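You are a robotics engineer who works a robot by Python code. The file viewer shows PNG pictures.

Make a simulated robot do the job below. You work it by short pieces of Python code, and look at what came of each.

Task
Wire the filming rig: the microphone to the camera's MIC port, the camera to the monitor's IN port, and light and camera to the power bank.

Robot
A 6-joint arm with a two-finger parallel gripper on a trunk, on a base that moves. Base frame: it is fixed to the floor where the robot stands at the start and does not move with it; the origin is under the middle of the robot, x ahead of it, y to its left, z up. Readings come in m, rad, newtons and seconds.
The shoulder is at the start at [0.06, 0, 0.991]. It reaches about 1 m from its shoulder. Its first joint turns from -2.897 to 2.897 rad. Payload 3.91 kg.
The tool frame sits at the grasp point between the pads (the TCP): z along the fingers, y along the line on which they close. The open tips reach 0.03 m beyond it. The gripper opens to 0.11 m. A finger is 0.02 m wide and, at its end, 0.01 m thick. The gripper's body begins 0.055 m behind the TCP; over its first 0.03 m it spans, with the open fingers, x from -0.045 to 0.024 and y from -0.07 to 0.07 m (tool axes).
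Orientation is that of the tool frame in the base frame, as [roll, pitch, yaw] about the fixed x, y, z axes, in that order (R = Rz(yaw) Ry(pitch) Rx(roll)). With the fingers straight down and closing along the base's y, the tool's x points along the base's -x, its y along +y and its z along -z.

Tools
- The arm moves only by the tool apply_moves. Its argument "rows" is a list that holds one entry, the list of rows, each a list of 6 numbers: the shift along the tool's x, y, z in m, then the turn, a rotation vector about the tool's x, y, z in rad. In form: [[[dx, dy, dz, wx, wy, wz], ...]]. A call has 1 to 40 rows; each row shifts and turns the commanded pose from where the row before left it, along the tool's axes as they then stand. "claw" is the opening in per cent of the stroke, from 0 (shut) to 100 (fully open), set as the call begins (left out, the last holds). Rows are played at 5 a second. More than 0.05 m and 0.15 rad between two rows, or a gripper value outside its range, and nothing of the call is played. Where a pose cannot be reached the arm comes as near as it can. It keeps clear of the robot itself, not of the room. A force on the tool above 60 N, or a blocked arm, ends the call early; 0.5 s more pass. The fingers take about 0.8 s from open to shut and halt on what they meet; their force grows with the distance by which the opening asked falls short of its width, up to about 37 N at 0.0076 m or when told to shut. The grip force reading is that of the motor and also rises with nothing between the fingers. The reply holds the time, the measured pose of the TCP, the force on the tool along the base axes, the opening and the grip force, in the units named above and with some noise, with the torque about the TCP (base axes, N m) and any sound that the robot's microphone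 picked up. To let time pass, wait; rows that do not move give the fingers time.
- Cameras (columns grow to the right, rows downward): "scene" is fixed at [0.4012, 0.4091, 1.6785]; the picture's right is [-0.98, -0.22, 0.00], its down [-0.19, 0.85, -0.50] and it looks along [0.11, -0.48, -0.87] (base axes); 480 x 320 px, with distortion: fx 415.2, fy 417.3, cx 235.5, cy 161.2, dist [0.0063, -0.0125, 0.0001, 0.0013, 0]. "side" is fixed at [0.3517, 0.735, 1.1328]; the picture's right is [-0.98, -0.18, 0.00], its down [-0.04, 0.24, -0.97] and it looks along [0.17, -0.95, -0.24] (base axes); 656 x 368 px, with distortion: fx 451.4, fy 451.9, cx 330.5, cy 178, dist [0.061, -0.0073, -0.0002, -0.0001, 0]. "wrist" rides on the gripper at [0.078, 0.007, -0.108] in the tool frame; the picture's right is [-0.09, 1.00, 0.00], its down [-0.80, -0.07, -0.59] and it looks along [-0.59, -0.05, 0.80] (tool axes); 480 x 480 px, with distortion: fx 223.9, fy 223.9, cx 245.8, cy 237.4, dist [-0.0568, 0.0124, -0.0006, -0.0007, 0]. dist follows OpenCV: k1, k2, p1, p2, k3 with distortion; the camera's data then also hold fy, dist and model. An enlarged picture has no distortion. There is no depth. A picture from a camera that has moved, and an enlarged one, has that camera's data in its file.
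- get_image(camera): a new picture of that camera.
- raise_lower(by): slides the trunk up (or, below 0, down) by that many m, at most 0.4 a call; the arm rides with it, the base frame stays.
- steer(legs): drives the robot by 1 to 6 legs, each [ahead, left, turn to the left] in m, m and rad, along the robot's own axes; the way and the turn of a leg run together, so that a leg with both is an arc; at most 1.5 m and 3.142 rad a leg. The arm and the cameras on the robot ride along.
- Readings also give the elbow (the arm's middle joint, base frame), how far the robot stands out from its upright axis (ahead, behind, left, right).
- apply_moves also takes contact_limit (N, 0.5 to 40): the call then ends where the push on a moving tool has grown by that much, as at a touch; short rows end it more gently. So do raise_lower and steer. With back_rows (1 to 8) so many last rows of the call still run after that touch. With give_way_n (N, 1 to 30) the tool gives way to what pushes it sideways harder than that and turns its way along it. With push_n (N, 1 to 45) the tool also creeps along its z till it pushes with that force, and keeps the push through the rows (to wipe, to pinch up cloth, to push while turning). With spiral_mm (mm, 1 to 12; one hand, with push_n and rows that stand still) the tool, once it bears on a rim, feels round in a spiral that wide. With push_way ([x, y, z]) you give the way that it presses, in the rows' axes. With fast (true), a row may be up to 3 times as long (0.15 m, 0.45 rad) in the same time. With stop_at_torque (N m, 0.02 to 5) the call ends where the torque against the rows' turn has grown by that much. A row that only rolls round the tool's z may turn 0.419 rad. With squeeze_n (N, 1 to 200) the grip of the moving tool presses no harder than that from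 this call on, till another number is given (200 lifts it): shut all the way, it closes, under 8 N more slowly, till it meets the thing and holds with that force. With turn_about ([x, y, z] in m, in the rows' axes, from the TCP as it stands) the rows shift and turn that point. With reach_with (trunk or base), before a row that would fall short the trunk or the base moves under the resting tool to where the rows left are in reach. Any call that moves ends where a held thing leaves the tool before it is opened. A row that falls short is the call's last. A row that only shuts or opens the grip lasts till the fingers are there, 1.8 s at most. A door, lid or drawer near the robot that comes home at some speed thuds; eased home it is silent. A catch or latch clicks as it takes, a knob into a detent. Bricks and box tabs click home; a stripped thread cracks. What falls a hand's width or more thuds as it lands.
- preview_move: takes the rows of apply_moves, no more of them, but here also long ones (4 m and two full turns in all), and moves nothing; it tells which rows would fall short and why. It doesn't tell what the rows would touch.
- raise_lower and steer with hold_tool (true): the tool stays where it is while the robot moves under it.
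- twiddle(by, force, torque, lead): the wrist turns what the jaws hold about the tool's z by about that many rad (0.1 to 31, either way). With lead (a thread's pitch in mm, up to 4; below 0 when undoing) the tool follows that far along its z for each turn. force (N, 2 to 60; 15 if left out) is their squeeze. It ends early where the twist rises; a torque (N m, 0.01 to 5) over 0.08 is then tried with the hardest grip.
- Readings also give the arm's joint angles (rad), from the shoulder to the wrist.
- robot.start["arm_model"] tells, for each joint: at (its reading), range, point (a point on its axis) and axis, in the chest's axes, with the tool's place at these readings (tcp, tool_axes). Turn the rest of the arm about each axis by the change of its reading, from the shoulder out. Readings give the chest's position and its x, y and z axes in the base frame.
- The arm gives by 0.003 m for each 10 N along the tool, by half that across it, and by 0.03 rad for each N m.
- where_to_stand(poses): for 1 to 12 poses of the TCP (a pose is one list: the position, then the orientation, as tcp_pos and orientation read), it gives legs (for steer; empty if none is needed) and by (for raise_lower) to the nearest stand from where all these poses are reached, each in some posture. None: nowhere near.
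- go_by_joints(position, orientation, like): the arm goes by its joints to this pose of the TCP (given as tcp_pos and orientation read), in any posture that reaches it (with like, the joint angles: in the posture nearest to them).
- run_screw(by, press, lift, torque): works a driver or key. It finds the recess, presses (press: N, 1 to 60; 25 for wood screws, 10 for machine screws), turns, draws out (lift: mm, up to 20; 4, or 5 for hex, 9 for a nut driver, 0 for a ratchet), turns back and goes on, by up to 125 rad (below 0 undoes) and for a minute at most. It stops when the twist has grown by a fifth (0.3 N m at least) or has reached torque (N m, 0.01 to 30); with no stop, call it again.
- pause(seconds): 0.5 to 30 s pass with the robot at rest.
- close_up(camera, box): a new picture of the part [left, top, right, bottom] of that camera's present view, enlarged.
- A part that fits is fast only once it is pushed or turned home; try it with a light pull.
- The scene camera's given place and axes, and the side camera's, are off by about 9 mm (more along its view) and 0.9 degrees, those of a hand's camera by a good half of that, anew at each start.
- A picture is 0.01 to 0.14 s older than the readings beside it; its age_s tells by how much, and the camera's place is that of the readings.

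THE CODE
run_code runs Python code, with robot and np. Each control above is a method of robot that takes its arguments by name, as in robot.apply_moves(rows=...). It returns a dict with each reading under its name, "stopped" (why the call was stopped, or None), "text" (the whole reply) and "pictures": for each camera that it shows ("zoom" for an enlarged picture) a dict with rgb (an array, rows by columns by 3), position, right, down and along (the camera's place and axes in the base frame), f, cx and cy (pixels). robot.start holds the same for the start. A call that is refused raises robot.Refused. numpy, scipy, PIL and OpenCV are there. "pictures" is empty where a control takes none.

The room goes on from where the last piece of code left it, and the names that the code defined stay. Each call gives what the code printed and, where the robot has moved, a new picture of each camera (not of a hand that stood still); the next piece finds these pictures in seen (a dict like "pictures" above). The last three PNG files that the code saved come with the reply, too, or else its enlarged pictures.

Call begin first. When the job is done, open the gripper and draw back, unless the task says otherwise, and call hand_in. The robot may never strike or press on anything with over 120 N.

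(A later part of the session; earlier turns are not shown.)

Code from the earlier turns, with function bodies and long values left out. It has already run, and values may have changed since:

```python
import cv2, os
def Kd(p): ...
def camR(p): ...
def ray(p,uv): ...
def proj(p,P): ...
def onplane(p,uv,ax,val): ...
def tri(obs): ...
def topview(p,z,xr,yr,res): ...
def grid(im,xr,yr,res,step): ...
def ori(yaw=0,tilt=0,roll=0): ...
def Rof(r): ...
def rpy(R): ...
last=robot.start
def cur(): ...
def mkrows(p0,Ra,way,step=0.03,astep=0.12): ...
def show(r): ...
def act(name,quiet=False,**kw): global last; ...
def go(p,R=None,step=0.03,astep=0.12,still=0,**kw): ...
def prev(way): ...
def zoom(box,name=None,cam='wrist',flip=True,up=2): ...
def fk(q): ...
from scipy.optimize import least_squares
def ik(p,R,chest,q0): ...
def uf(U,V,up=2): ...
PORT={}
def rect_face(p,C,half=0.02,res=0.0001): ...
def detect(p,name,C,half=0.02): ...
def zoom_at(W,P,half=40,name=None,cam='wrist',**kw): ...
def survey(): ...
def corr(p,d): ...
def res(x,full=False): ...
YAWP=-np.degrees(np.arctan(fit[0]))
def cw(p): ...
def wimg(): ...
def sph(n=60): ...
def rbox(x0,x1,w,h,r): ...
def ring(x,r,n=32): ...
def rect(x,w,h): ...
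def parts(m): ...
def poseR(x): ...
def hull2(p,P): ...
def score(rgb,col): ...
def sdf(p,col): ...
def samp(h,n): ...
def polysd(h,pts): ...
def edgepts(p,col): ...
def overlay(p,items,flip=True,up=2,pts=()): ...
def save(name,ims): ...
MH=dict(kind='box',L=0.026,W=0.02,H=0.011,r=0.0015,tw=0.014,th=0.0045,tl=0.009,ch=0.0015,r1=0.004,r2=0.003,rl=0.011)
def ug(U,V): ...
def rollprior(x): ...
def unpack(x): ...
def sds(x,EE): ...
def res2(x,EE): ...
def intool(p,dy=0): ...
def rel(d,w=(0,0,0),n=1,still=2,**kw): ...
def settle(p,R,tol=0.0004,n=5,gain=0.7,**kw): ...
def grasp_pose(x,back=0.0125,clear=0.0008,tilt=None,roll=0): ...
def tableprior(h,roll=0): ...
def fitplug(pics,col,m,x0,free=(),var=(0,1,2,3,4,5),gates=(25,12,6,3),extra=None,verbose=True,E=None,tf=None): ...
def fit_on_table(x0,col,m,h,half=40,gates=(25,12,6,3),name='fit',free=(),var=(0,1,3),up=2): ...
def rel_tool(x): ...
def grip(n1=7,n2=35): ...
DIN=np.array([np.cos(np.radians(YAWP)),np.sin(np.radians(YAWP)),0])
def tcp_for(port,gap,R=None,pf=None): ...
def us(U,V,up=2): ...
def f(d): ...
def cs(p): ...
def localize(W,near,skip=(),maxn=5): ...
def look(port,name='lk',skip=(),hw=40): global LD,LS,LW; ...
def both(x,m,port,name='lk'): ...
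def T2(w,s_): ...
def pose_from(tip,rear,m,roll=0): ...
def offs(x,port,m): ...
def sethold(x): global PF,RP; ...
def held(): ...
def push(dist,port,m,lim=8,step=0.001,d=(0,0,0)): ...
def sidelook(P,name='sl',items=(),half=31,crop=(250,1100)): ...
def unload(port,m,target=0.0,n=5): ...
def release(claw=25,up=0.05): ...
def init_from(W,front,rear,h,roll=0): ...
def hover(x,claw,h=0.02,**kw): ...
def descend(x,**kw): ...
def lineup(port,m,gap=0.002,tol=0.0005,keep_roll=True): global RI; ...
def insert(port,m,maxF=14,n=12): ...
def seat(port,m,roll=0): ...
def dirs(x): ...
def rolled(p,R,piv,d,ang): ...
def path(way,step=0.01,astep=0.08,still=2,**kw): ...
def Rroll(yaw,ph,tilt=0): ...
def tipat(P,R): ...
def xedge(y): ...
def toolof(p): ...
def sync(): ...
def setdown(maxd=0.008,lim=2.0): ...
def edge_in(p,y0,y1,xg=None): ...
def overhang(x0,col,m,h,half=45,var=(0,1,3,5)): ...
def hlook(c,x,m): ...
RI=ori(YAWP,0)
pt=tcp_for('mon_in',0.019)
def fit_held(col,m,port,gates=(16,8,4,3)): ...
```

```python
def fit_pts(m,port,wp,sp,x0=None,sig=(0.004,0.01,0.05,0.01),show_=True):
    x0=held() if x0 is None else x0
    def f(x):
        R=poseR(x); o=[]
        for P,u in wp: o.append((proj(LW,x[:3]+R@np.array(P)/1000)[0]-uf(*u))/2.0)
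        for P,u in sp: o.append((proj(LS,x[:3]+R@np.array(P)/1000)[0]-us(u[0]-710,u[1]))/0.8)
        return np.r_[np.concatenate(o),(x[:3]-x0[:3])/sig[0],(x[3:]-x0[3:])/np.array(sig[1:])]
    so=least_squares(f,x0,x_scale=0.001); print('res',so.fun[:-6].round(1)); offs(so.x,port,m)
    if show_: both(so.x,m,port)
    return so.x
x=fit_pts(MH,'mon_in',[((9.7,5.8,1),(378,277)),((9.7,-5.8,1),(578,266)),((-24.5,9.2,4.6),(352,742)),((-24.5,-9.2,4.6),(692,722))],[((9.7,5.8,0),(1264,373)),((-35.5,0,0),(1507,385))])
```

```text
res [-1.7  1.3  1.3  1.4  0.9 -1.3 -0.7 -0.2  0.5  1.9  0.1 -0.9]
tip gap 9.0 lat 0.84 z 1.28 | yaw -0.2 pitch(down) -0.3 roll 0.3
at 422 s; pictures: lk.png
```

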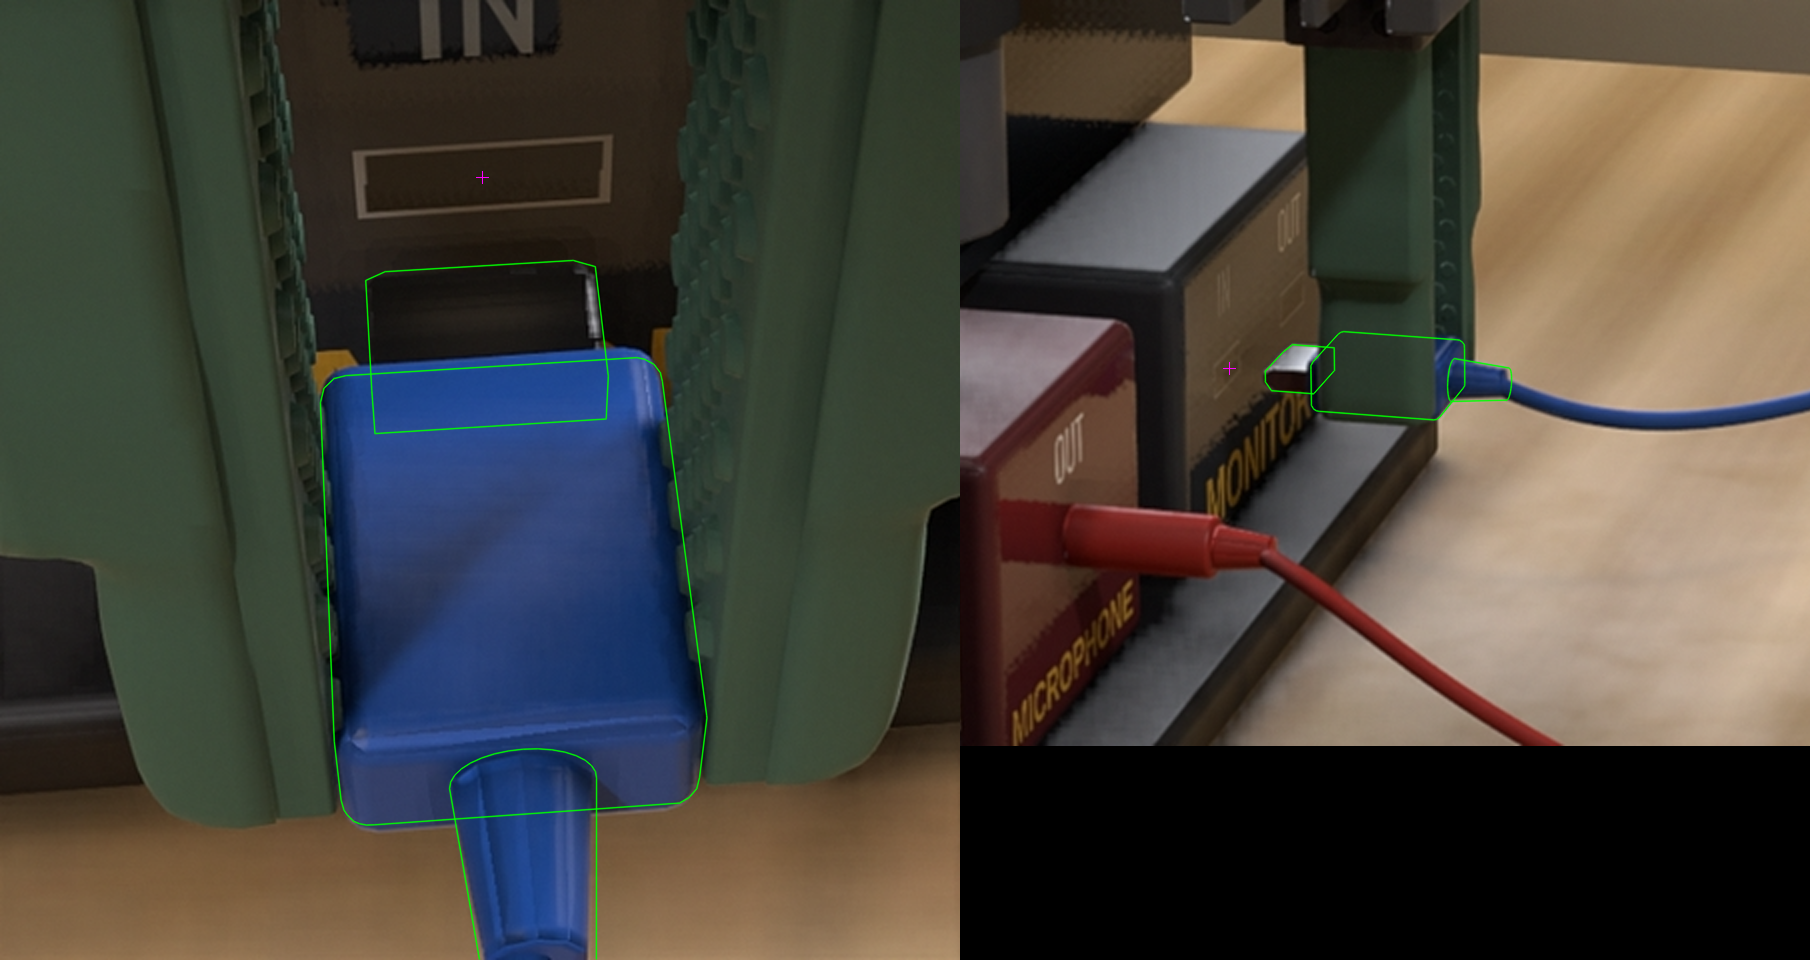

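```python
x[:3]+=0.0007*poseR(x)[:,0]; MH.update(L=0.026,tl=0.009,rl=0.0102)
sethold(x)
lineup('mon_in',MH,keep_roll=False)
def insert(port,m,maxF=14,n=14,depth_max=1,stp=0.0025):
    snap=False
    for i in range(n):
        F=np.array(last.get('mean force',[0,0,0])); lat=F-(F@DIN)*DIN
        lat=np.where(np.abs(lat)>1.0,lat,0)
        r=push(stp,port,m,lim=7,d=np.clip(lat*0.00015,-0.0005,0.0005))
        snap|=('snap' in r['text'] or 'snap' in last['text'])
        if -np.array(last['mean force'])@DIN>maxF: break
        x=held(); depth=(x[:3]+poseR(x)[:,0]*m['tl']-PORT[port])@DIN
        if depth>depth_max: break
        if depth<0.002 and -np.array(last['mean force'])@DIN>6: print('blocked at rim'); break
    print('snap',snap)
insert('mon_in',MH,maxF=8,depth_max=0.0045,stp=0.002)
sidelook(PORT['mon_in']-0.015*DIN);
```

```text
PF [-16.193    0.0411  27.0996] axis [-1.     -0.0046 -0.0077]
settled 4 err mm [-0.   0.3 -1. ] deg [-0.01  0.13 -0.25]
tip gap 2.1 lat 0.16 z -1.02 | yaw -0.3 pitch(down) 0.1 roll -0.0
stop:  F [-0.3, 0.1, -0.4] mean [0.04, 0.19, -0.42] T [-0.04, 0.04, -0.01] [] tip gap 0.0 lat -0.59 z -1.49 | yaw -0.1 pitch(down) 0.1 roll -0.1
stop:  F [-0.5, 0.3, -0.5] mean [-0.13, 0.09, 0.27] T [0.01, 0.0, -0.01] [] tip gap 0.3 lat -0.30 z -0.89 | yaw -0.1 pitch(down) 0.1 roll -0.1
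stop: stopped in row 2: the force on F [-0.1, -0.2, 0.3] mean [0.3, -0.17, 0.06] T [-0.02, -0.02, 0.02] [] tip gap 0.5 lat 0.25 z -0.39 | yaw -0.1 pitch(down) 0.1 roll -0.1
stop: stopped in row 2: the force on F [0.0, 0.2, 1.4] mean [-1.18, -0.07, 1.39] T [0.04, -0.02, -0.03] [] tip gap -1.1 lat -1.02 z -0.22 | yaw -0.3 pitch(down) -0.1 roll -0.1
stop:  F [-1.8, -0.1, 3.3] mean [-2.18, 0.3, 2.67] T [0.01, -0.01, -0.02] [] tip gap -2.1 lat 0.91 z -0.37 | yaw -0.3 pitch(down) 0.0 roll -0.1
stop:  F [-4.4, 0.0, 3.3] mean [-4.22, -0.23, 2.8] T [-0.01, 0.05, 0.0] [] tip gap -3.8 lat -0.76 z -0.64 | yaw -0.3 pitch(down) 0.2 roll 0.0
stop:  F [-5.7, -0.9, 3.6] mean [-5.32, -0.32, 2.75] T [-0.03, 0.08, 0.03] [] tip gap -4.9 lat -0.63 z -1.27 | yaw -0.3 pitch(down) 0.2 roll 0.0
snap False
at 436 s; pictures: scene, wrist, side, sl.png
```

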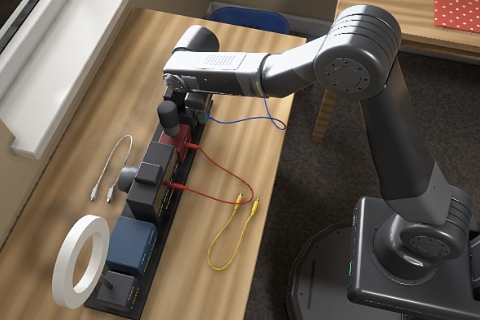

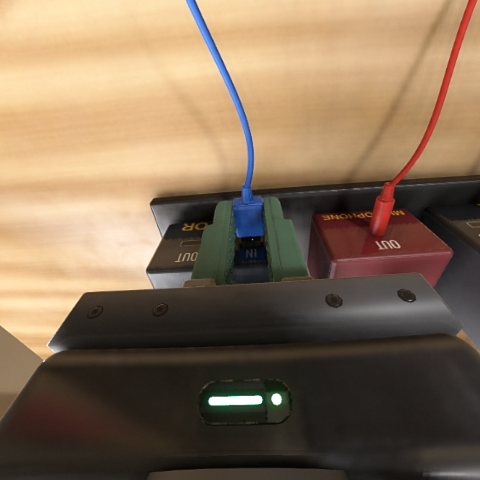

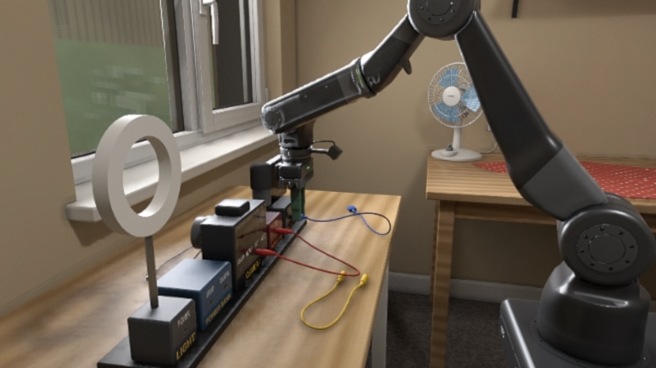

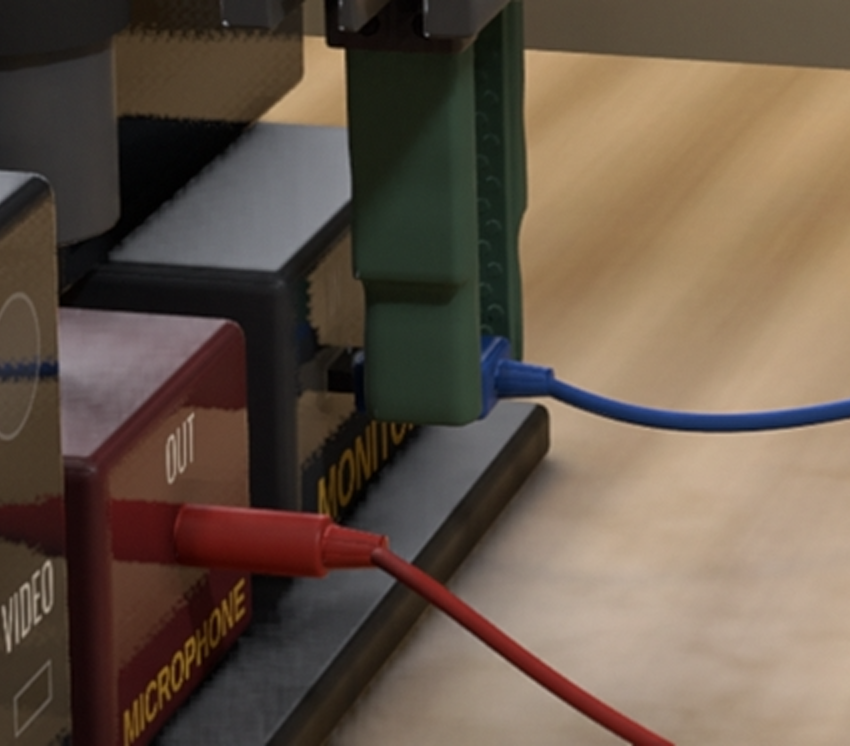

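```python
push(0.002,'mon_in',MH,lim=7,d=(0,0,0.0006))
unload('mon_in',MH,1.5,n=6)
sidelook(PORT['mon_in']-0.015*DIN);
```

```text
stop:  F [-9.1, -1.1, 0.5] mean [-8.69, -0.53, 0.78] T [-0.03, 0.22, -0.01] [] tip gap -6.1 lat -0.72 z -0.11 | yaw -0.3 pitch(down) 0.6 roll 0.0
stop:  F [-4.4, -0.4, 0.1] mean [-4.73, -1.14, 0.78] T [-0.04, 0.1, -0.02] [] tip gap -6.1 lat -0.73 z -0.12 | yaw -0.3 pitch(down) 0.4 roll -0.0
stop:  F [0.1, 1.7, -1.6] mean [0.38, 1.16, -3.21] T [0.04, 0.07, 0.06] [] tip gap -6.1 lat -0.86 z -0.12 | yaw -0.1 pitch(down) 0.1 roll -0.0
stop:  F [1.6, 2.0, -4.3] mean [1.39, 2.53, -3.6] T [0.08, 0.04, 0.07] [] tip gap -6.1 lat -0.80 z -0.12 | yaw -0.1 pitch(down) 0.1 roll 0.1
at 441 s; pictures: scene, wrist, side, sl.png
```

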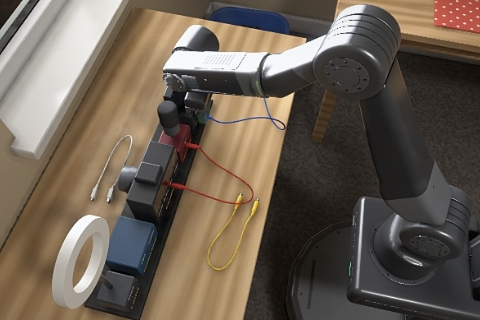

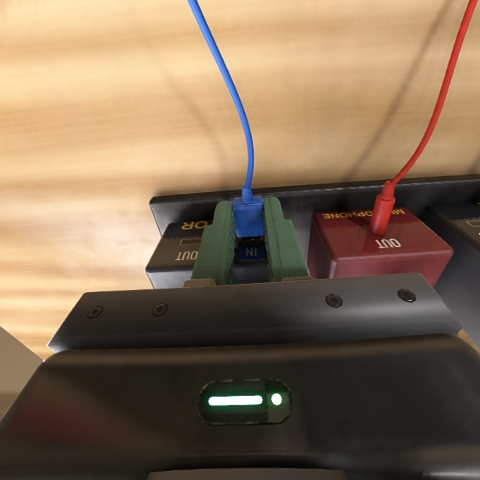

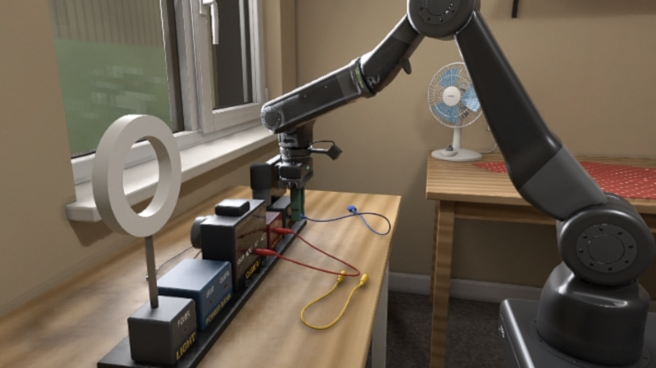

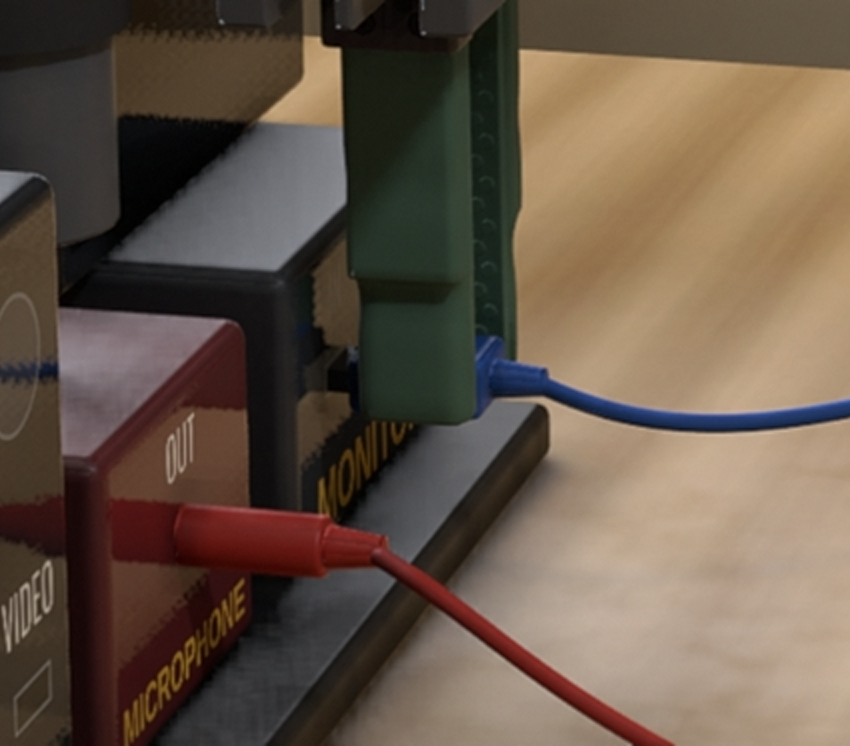

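```python
push(0.0005,'mon_in',MH,lim=10,d=(0,0.0003,-0.0005))
xP=held()
act('apply_moves',rows=[[[0.]*6]*4],claw=27); sync()
look('mon_in',skip=('mic','mout','mon_in'))
xP=np.r_[PORT['mon_in']-0.0035*DIN,np.radians(YAWP),0,0]
both(xP,MH,'mon_in')
```

```text
stop:  F [2.3, 0.9, -1.7] mean [1.73, 0.15, -1.41] T [0.02, 0.0, -0.02] [] tip gap -6.1 lat -0.81 z -0.14 | yaw -0.1 pitch(down) -0.0 roll -0.1
t 443.0 p [0.5961, -0.2011, 0.8312] o [-3.136, -0.009, 3.116] F [0.5, -0.6, 0.7] T [0.01, 0.03, 0.04] w 0.0299 ff 0.0 stop None
loc [] [0. 0. 0. 0. 0. 0.] res None
at 444 s; pictures: scene, wrist, side, lk.png
```

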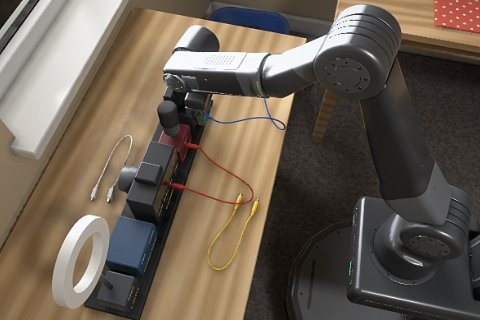

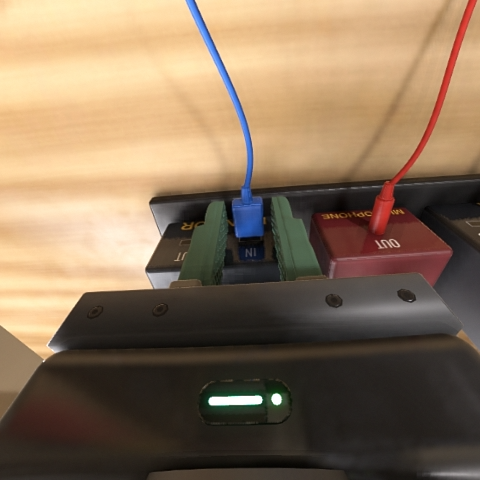

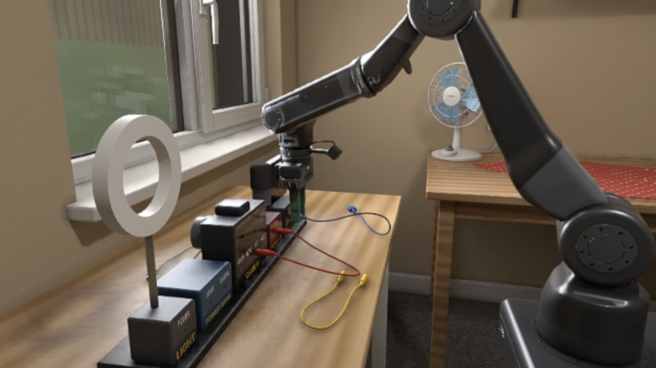

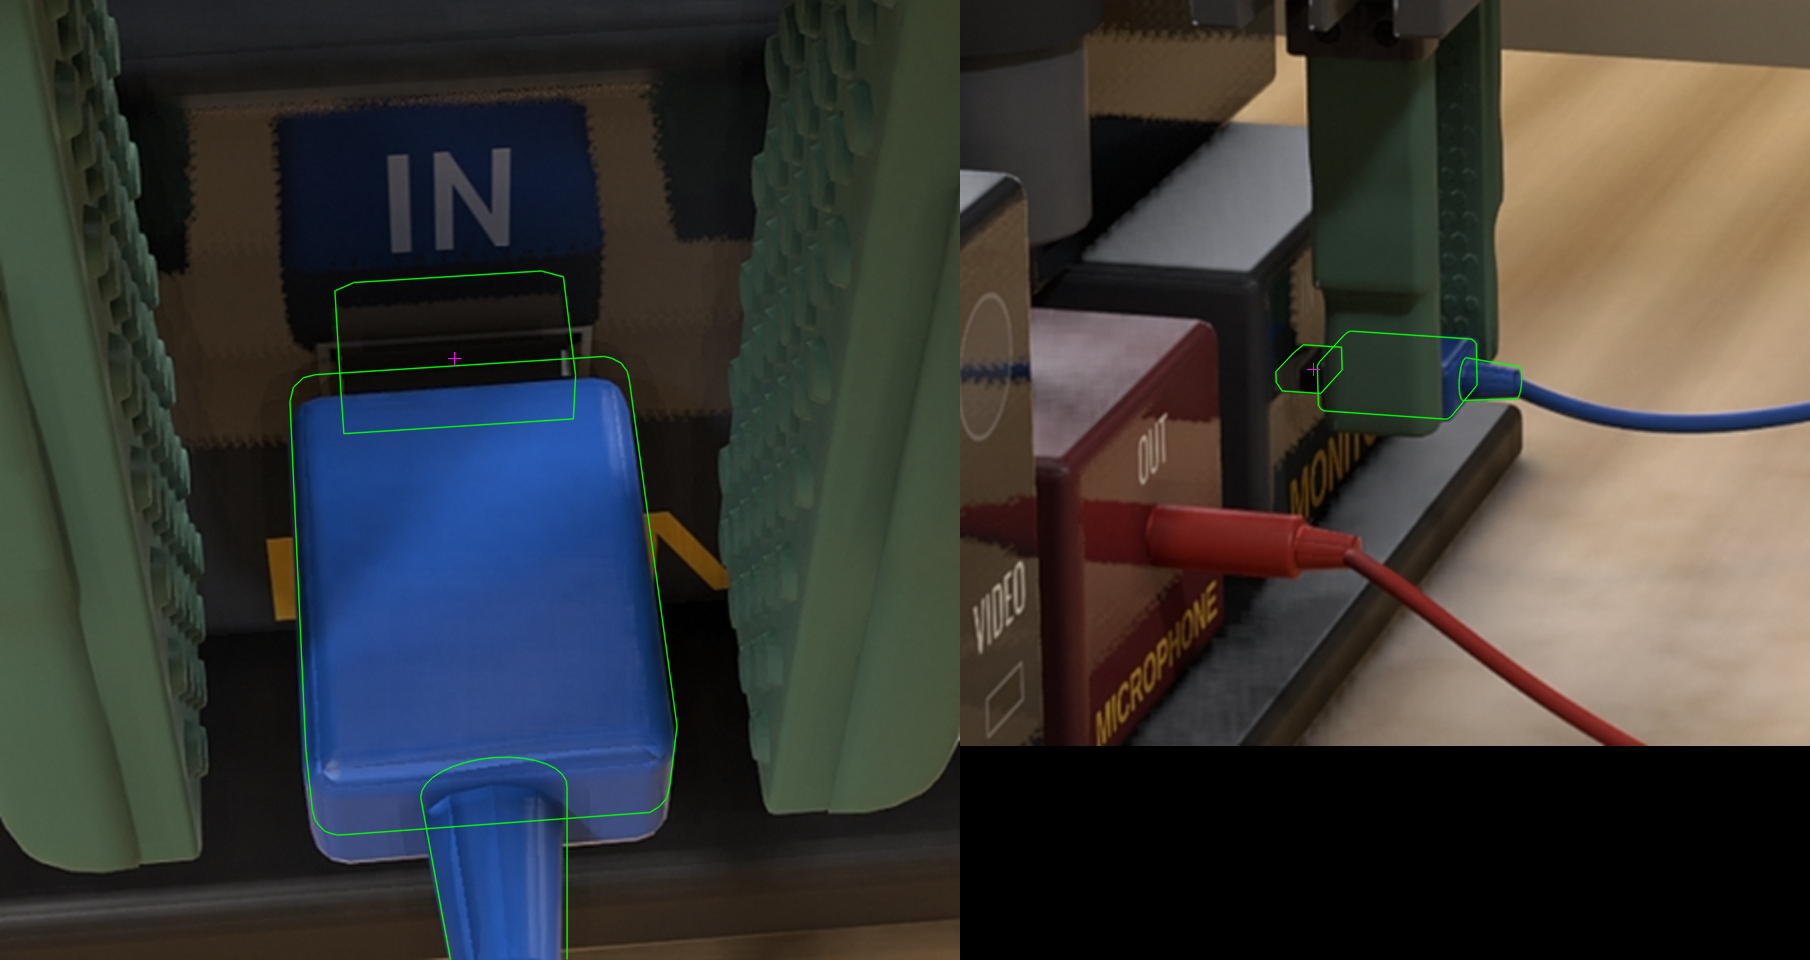

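```python
rel([-0.012,0,0.03],n=5,still=1)
act('raise_lower',by=-0.09,hold_tool=True)
xP=np.r_[PORT['mon_in']-0.004*DIN,np.radians(YAWP),0,0]
RI=ori(YAWP,25); tipc=xP[:3]-0.0145*DIN+[0,0,-0.003]
pg=tipc-0.03*RI[:,2]
go(pg-0.03*RI[:,2],RI,step=0.008,astep=0.06)
go(pg,RI,step=0.004,still=2,contact_limit=3); settle(pg,RI,tol=0.0005); sync()
PF=RI.T@(xP[:3]-pg); RP=RI.T@poseR(xP)
look('mon_in',skip=('mic','mout','mon_in')); both(xP,MH,'mon_in')
```

```text
t 444.8 p [0.5854, -0.1995, 0.8619] o [-3.136, -0.007, 3.116] F [0.0, 0.3, -0.4] T [-0.03, 0.0, 0.01] w 0.0299 ff 0.1 stop None
t 446.9 p [0.5841, -0.201, 0.8612] o [-3.136, -0.007, 3.116] F [-0.4, -0.3, 0.9] T [0.01, 0.0, -0.01] w 0.0299 ff 0.0 stop None
t 448.8 p [0.5717, -0.1989, 0.8565] o [-3.139, 0.432, 3.115] F [0.3, -0.5, -0.6] T [0.02, -0.03, 0.01] w 0.0299 ff 0.0 stop None
t 451.0 p [0.5876, -0.2001, 0.8293] o [3.14, 0.439, 3.122] F [0.4, 0.2, 0.2] T [-0.01, 0.0, 0.0] w 0.0299 ff 0.0 stop None
settled 4 err mm [ 1.1  0.5 -0.3] deg [-0.02  0.54  0.4 ]
loc [] [0. 0. 0. 0. 0. 0.] res None
at 456 s; pictures: scene, wrist, side, lk.png
```

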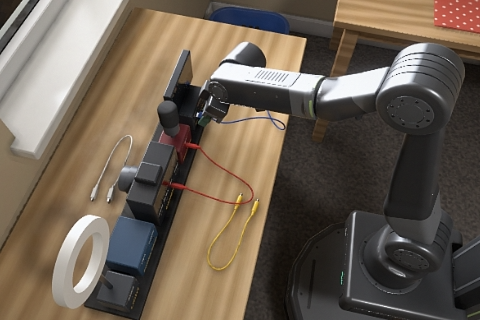

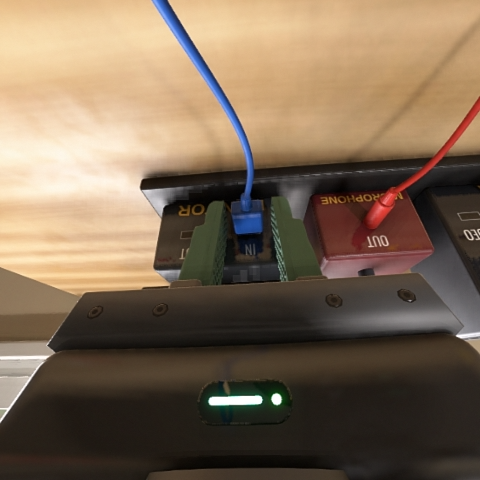

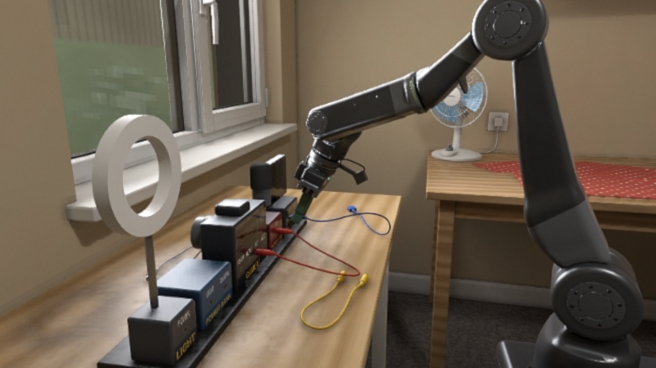

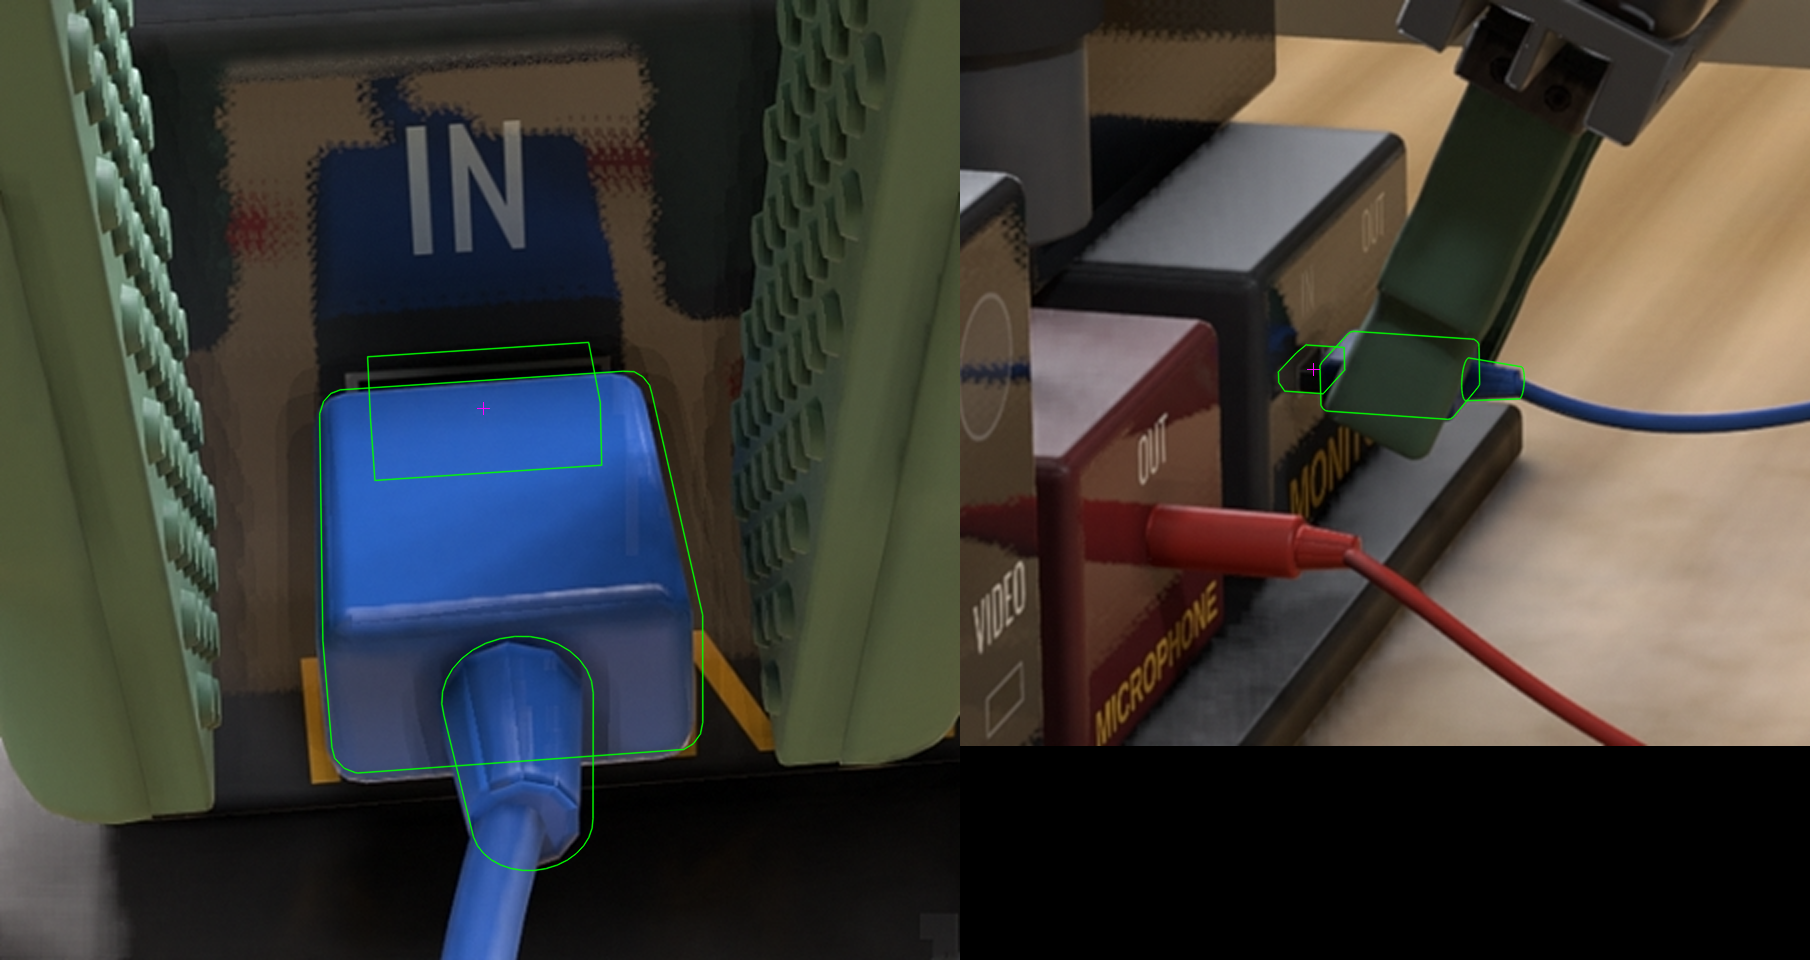

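```python
grip(5,35); sync(); print(last['mean force']); sethold(xP)
for i in range(4):
    r=push(-0.003,'mon_in',MH,lim=10)
p0,Ra=cur()
path([(p0-0.012*DIN+[0,0,0.003],RI),(p0-0.02*DIN+[0,0,0.05],RI),(tcp_for('video',0.035)+[0,0,0.045],RI)],step=0.008,still=3)
a=sidelook([0.5,-0.22,0.80],'sl',half=70,crop=(0,1312))
```

```text
t 458.2 p [0.5861, -0.1999, 0.8285] o [-3.135, 0.436, 3.122] F [1.2, -2.0, 0.0] T [-0.06, 0.0, -0.02] w 0.0199 ff 4.0 stop None
t 458.9 p [0.5861, -0.1999, 0.8285] o [-3.135, 0.436, 3.12] F [0.4, -1.1, 0.7] T [0.02, -0.01, -0.03] w 0.019 ff 36.1 stop None
[1.57, -1.43, -0.04]
PF [-13.7668  -0.1413  32.7424] axis [-0.9064 -0.0014  0.4223]
stop:  F [0.2, -0.8, 0.5] mean [0.29, -0.68, 0.29] T [-0.05, 0.02, -0.02] [] tip gap -0.8 lat -0.07 z 0.53 | yaw 0.1 pitch(down) 0.1 roll -0.0
stop:  F [-0.3, 1.0, -0.6] mean [0.21, -0.02, -0.07] T [0.0, 0.02, 0.0] [] tip gap 2.2 lat -0.15 z -0.77 | yaw 0.1 pitch(down) 0.1 roll -0.0
stop:  F [1.0, 0.6, -0.7] mean [-0.03, 0.58, 0.02] T [0.0, -0.01, 0.0] [] tip gap 3.8 lat -2.19 z -0.57 | yaw 0.1 pitch(down) 0.1 roll -0.0
stop:  F [-0.4, 0.0, 0.6] mean [0.05, -0.09, 0.0] T [0.02, 0.01, 0.01] [] tip gap 8.1 lat -0.90 z -0.87 | yaw 0.1 pitch(down) 0.1 roll -0.0
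t 472.3 p [0.5582, -0.0317, 0.8744] o [3.138, 0.432, 3.119] F [-0.6, 0.3, 0.1] T [0.0, 0.02, 0.01] w 0.0189 ff 35.0 stop None
at 472 s; pictures: scene, wrist, side, sl.png
```

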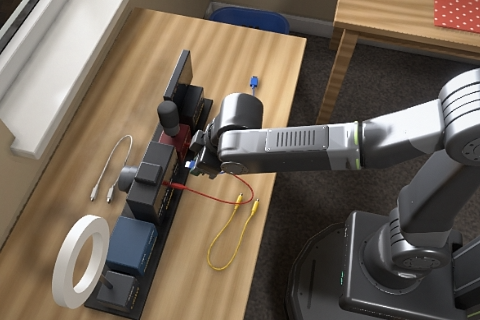

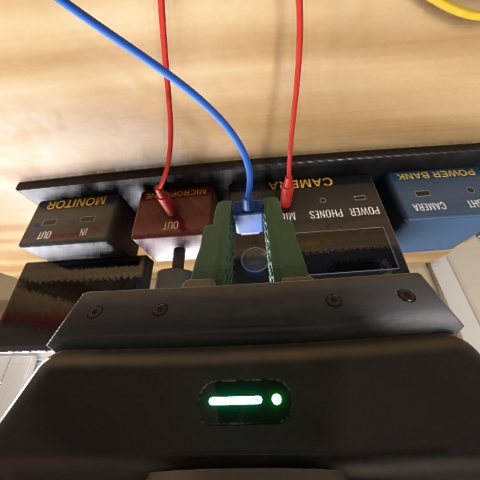

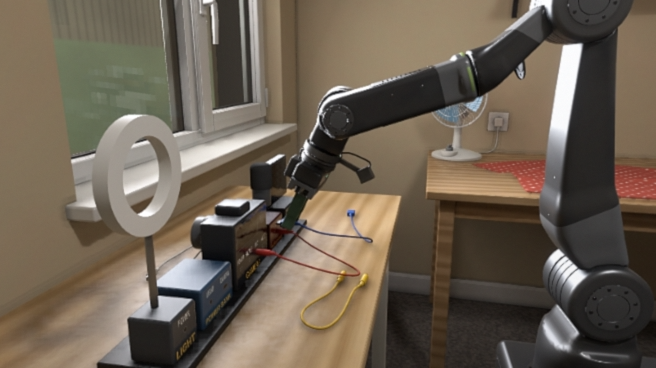

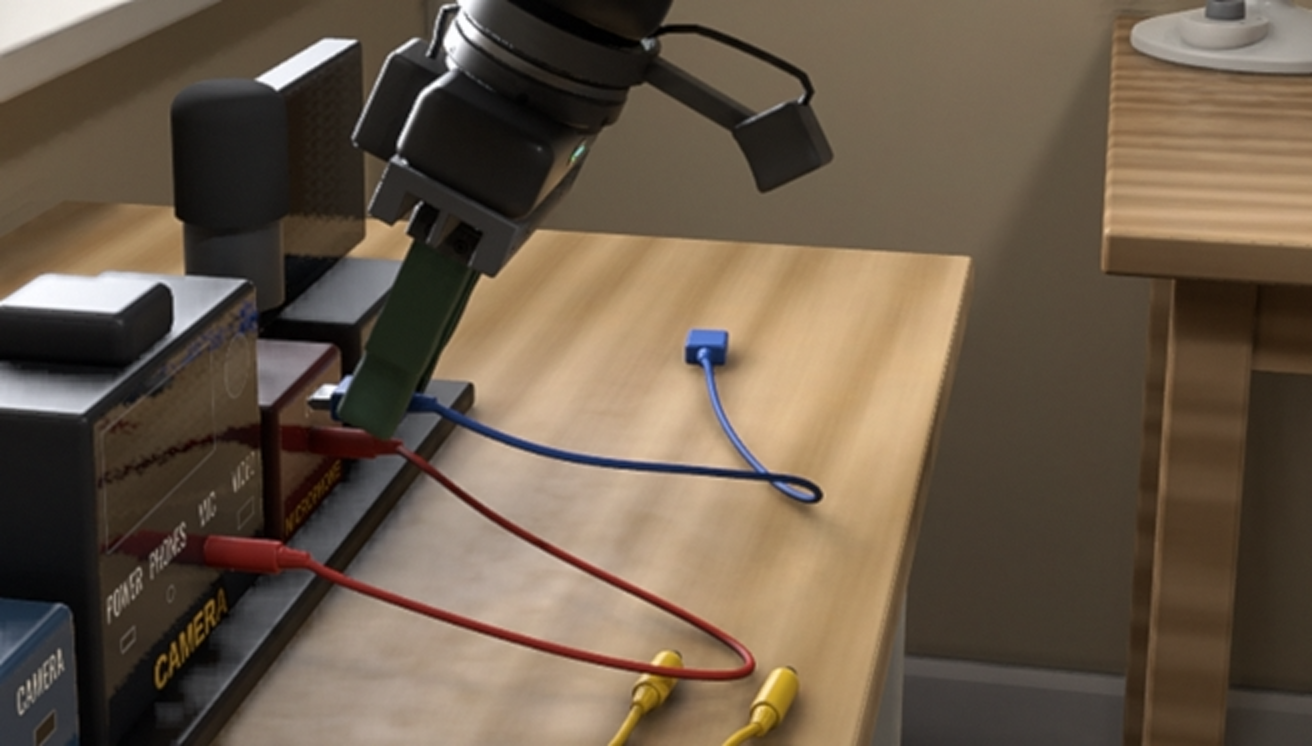

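```python
pt=tcp_for('video',0.018)
go(tcp_for('video',0.025),RI,step=0.006,still=1,contact_limit=4)
go(pt,RI,step=0.004,still=2); settle(pt,RI,tol=0.0008,n=3); sync()
look('video',skip=('mic','mout')); x=held(); offs(x,'video',MH); both(x,MH,'video')
```

```text
t 474.8 p [0.5697, -0.0329, 0.8276] o [-3.139, 0.437, 3.117] F [0.1, -0.6, 0.1] T [-0.02, -0.03, 0.0] w 0.0189 ff 35.4 stop None
t 475.7 p [0.5764, -0.0334, 0.8308] o [-3.139, 0.437, 3.117] F [0.2, 0.7, 0.0] T [0.01, -0.05, 0.01] w 0.0189 ff 35.2 stop None
settled 2 err mm [ 1.3  0.7 -1. ] deg [ 0.45  0.18 -0.07]
loc ['video', 'phones', 'cpow', 'mon_in', 'bcam'] [-0.4  0.7  1.1 -0.5  0.3  3.2] res 1.0
tip gap 7.9 lat 0.86 z -1.10 | yaw -0.1 pitch(down) 0.2 roll 0.8
at 479 s; pictures: scene, wrist, side, lk.png
```

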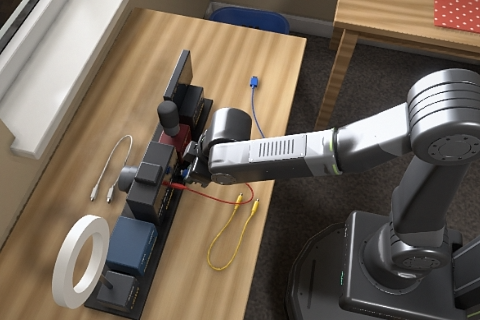

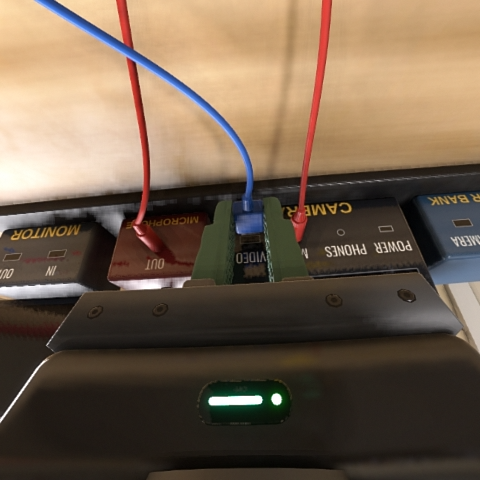

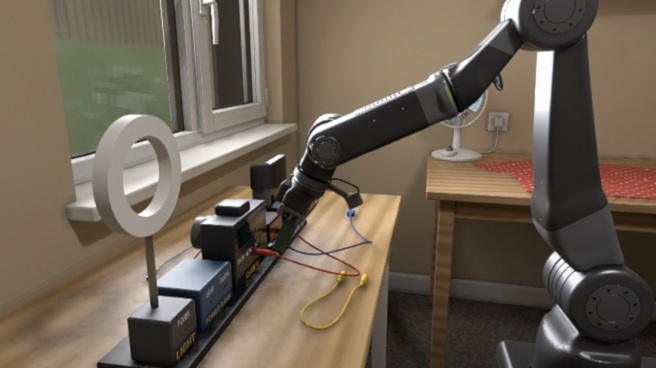

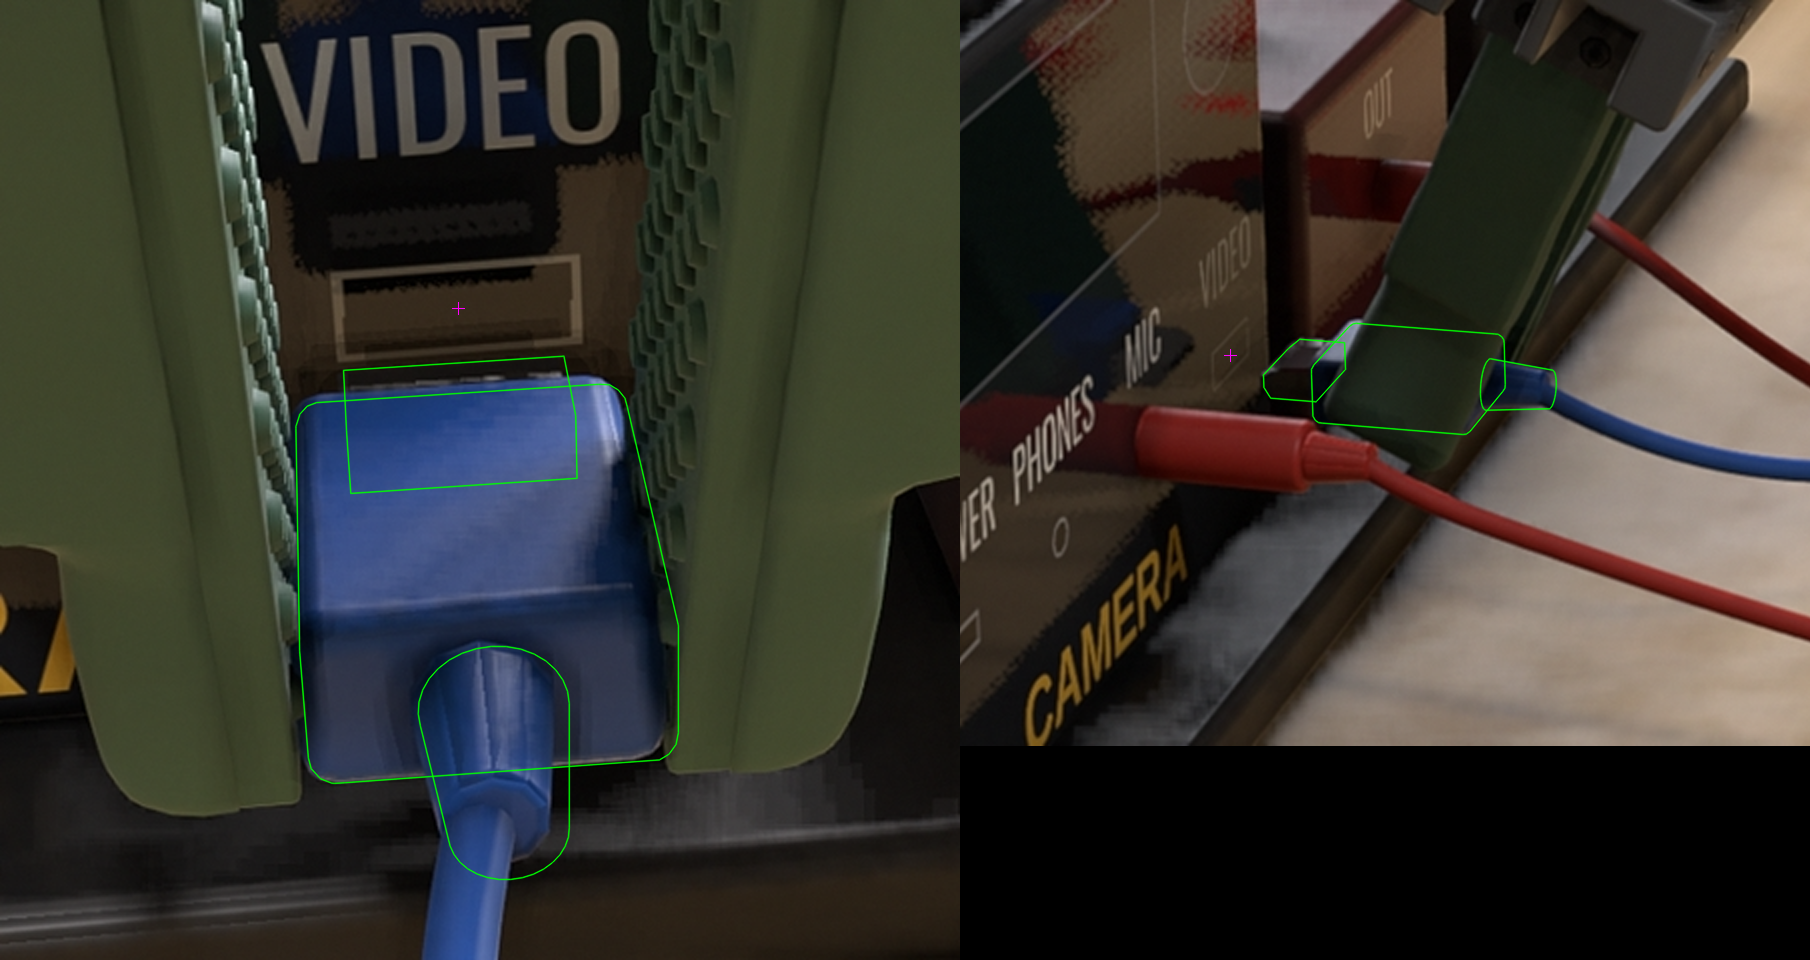

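```python
lineup('video',MH,keep_roll=False)
insert('video',MH,maxF=15,stp=0.002)
sidelook(PORT['video']-0.015*DIN);
```

```text
settled 4 err mm [ 0.5 -0.  -1.5] deg [-0.   -0.06  0.23]
tip gap 1.4 lat 0.13 z -1.46 | yaw 0.2 pitch(down) -0.1 roll 0.0
stop:  F [-0.8, 0.4, 2.5] mean [-1.16, 0.03, 2.05] T [0.01, -0.08, 0.03] [] tip gap -0.1 lat 1.04 z -0.12 | yaw 0.3 pitch(down) -0.1 roll 0.0
stop:  F [-3.1, -0.3, 2.0] mean [-2.64, -0.22, 1.61] T [0.0, -0.01, -0.02] [] tip gap -1.0 lat -0.24 z 0.24 | yaw 0.3 pitch(down) -0.1 roll 0.0
stop:  F [-6.8, -0.6, 0.3] mean [-6.58, -0.91, 1.53] T [-0.02, 0.13, -0.06] [] tip gap -1.3 lat 0.16 z -0.33 | yaw 0.2 pitch(down) 0.1 roll -0.1
blocked at rim
snap False
at 488 s; pictures: scene, wrist, side, sl.png
```

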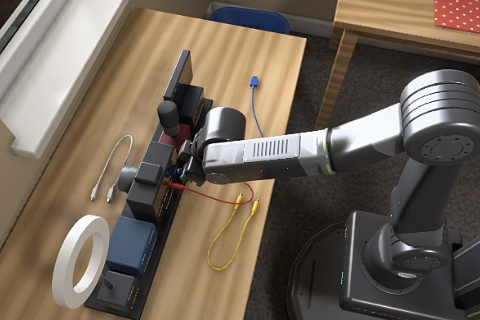

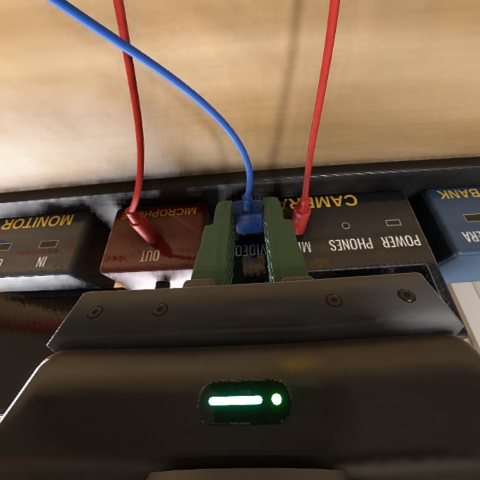

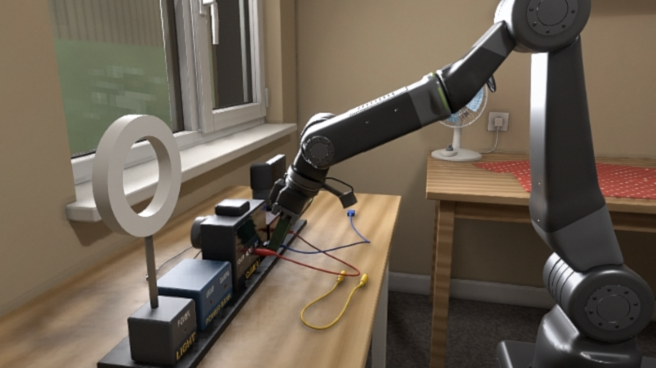

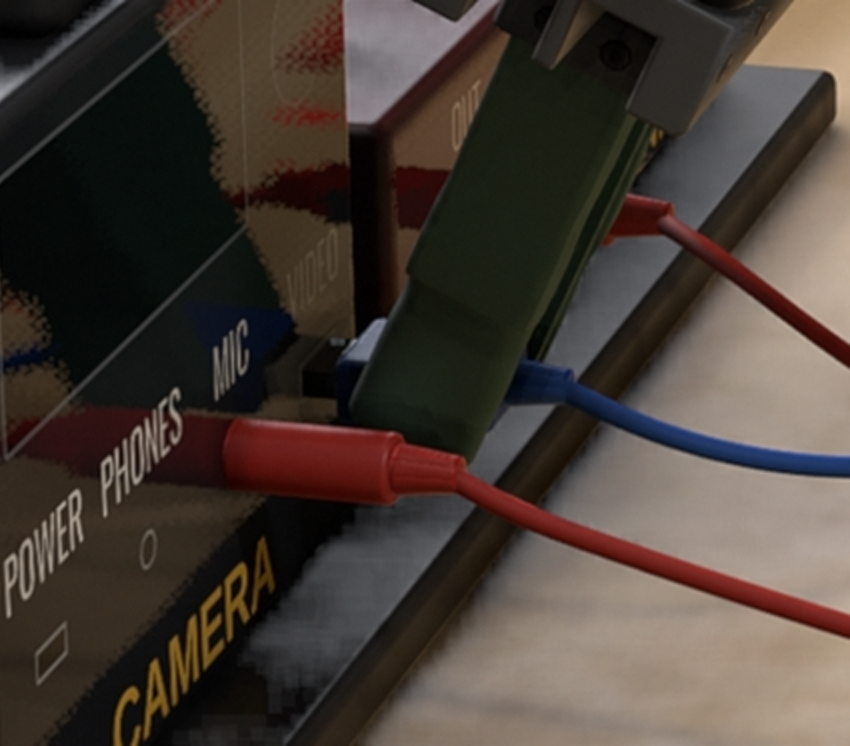

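```python
look('video',skip=('mic','mout','video')); x=held(); offs(x,'video',MH)
im=cv2.resize(LS['rgb'],None,fx=4,fy=4,interpolation=cv2.INTER_CUBIC); im=(255*(im/255.)**0.55).astype(np.uint8)
u=(proj(LS,PORT['video'])[0]*4).astype(int)
ov=overlay(LS,[(x,MH)],flip=False,up=4,pts=[PORT['video']])
save('lk',[overlay(LW,[(x,MH)],up=1,pts=[PORT['video']]),im[u[1]-240:u[1]+240,u[0]-200:u[0]+400],ov[u[1]-240:u[1]+240,u[0]-200:u[0]+400]])
```

```text
loc ['phones', 'cpow', 'mon_in'] [ 0.9 -0.6 -0.3  0.6  1.3 -0.1] res 0.3
tip gap -1.3 lat 0.16 z -0.33 | yaw 0.2 pitch(down) 0.1 roll -0.1
at 488 s; pictures: lk.png
```

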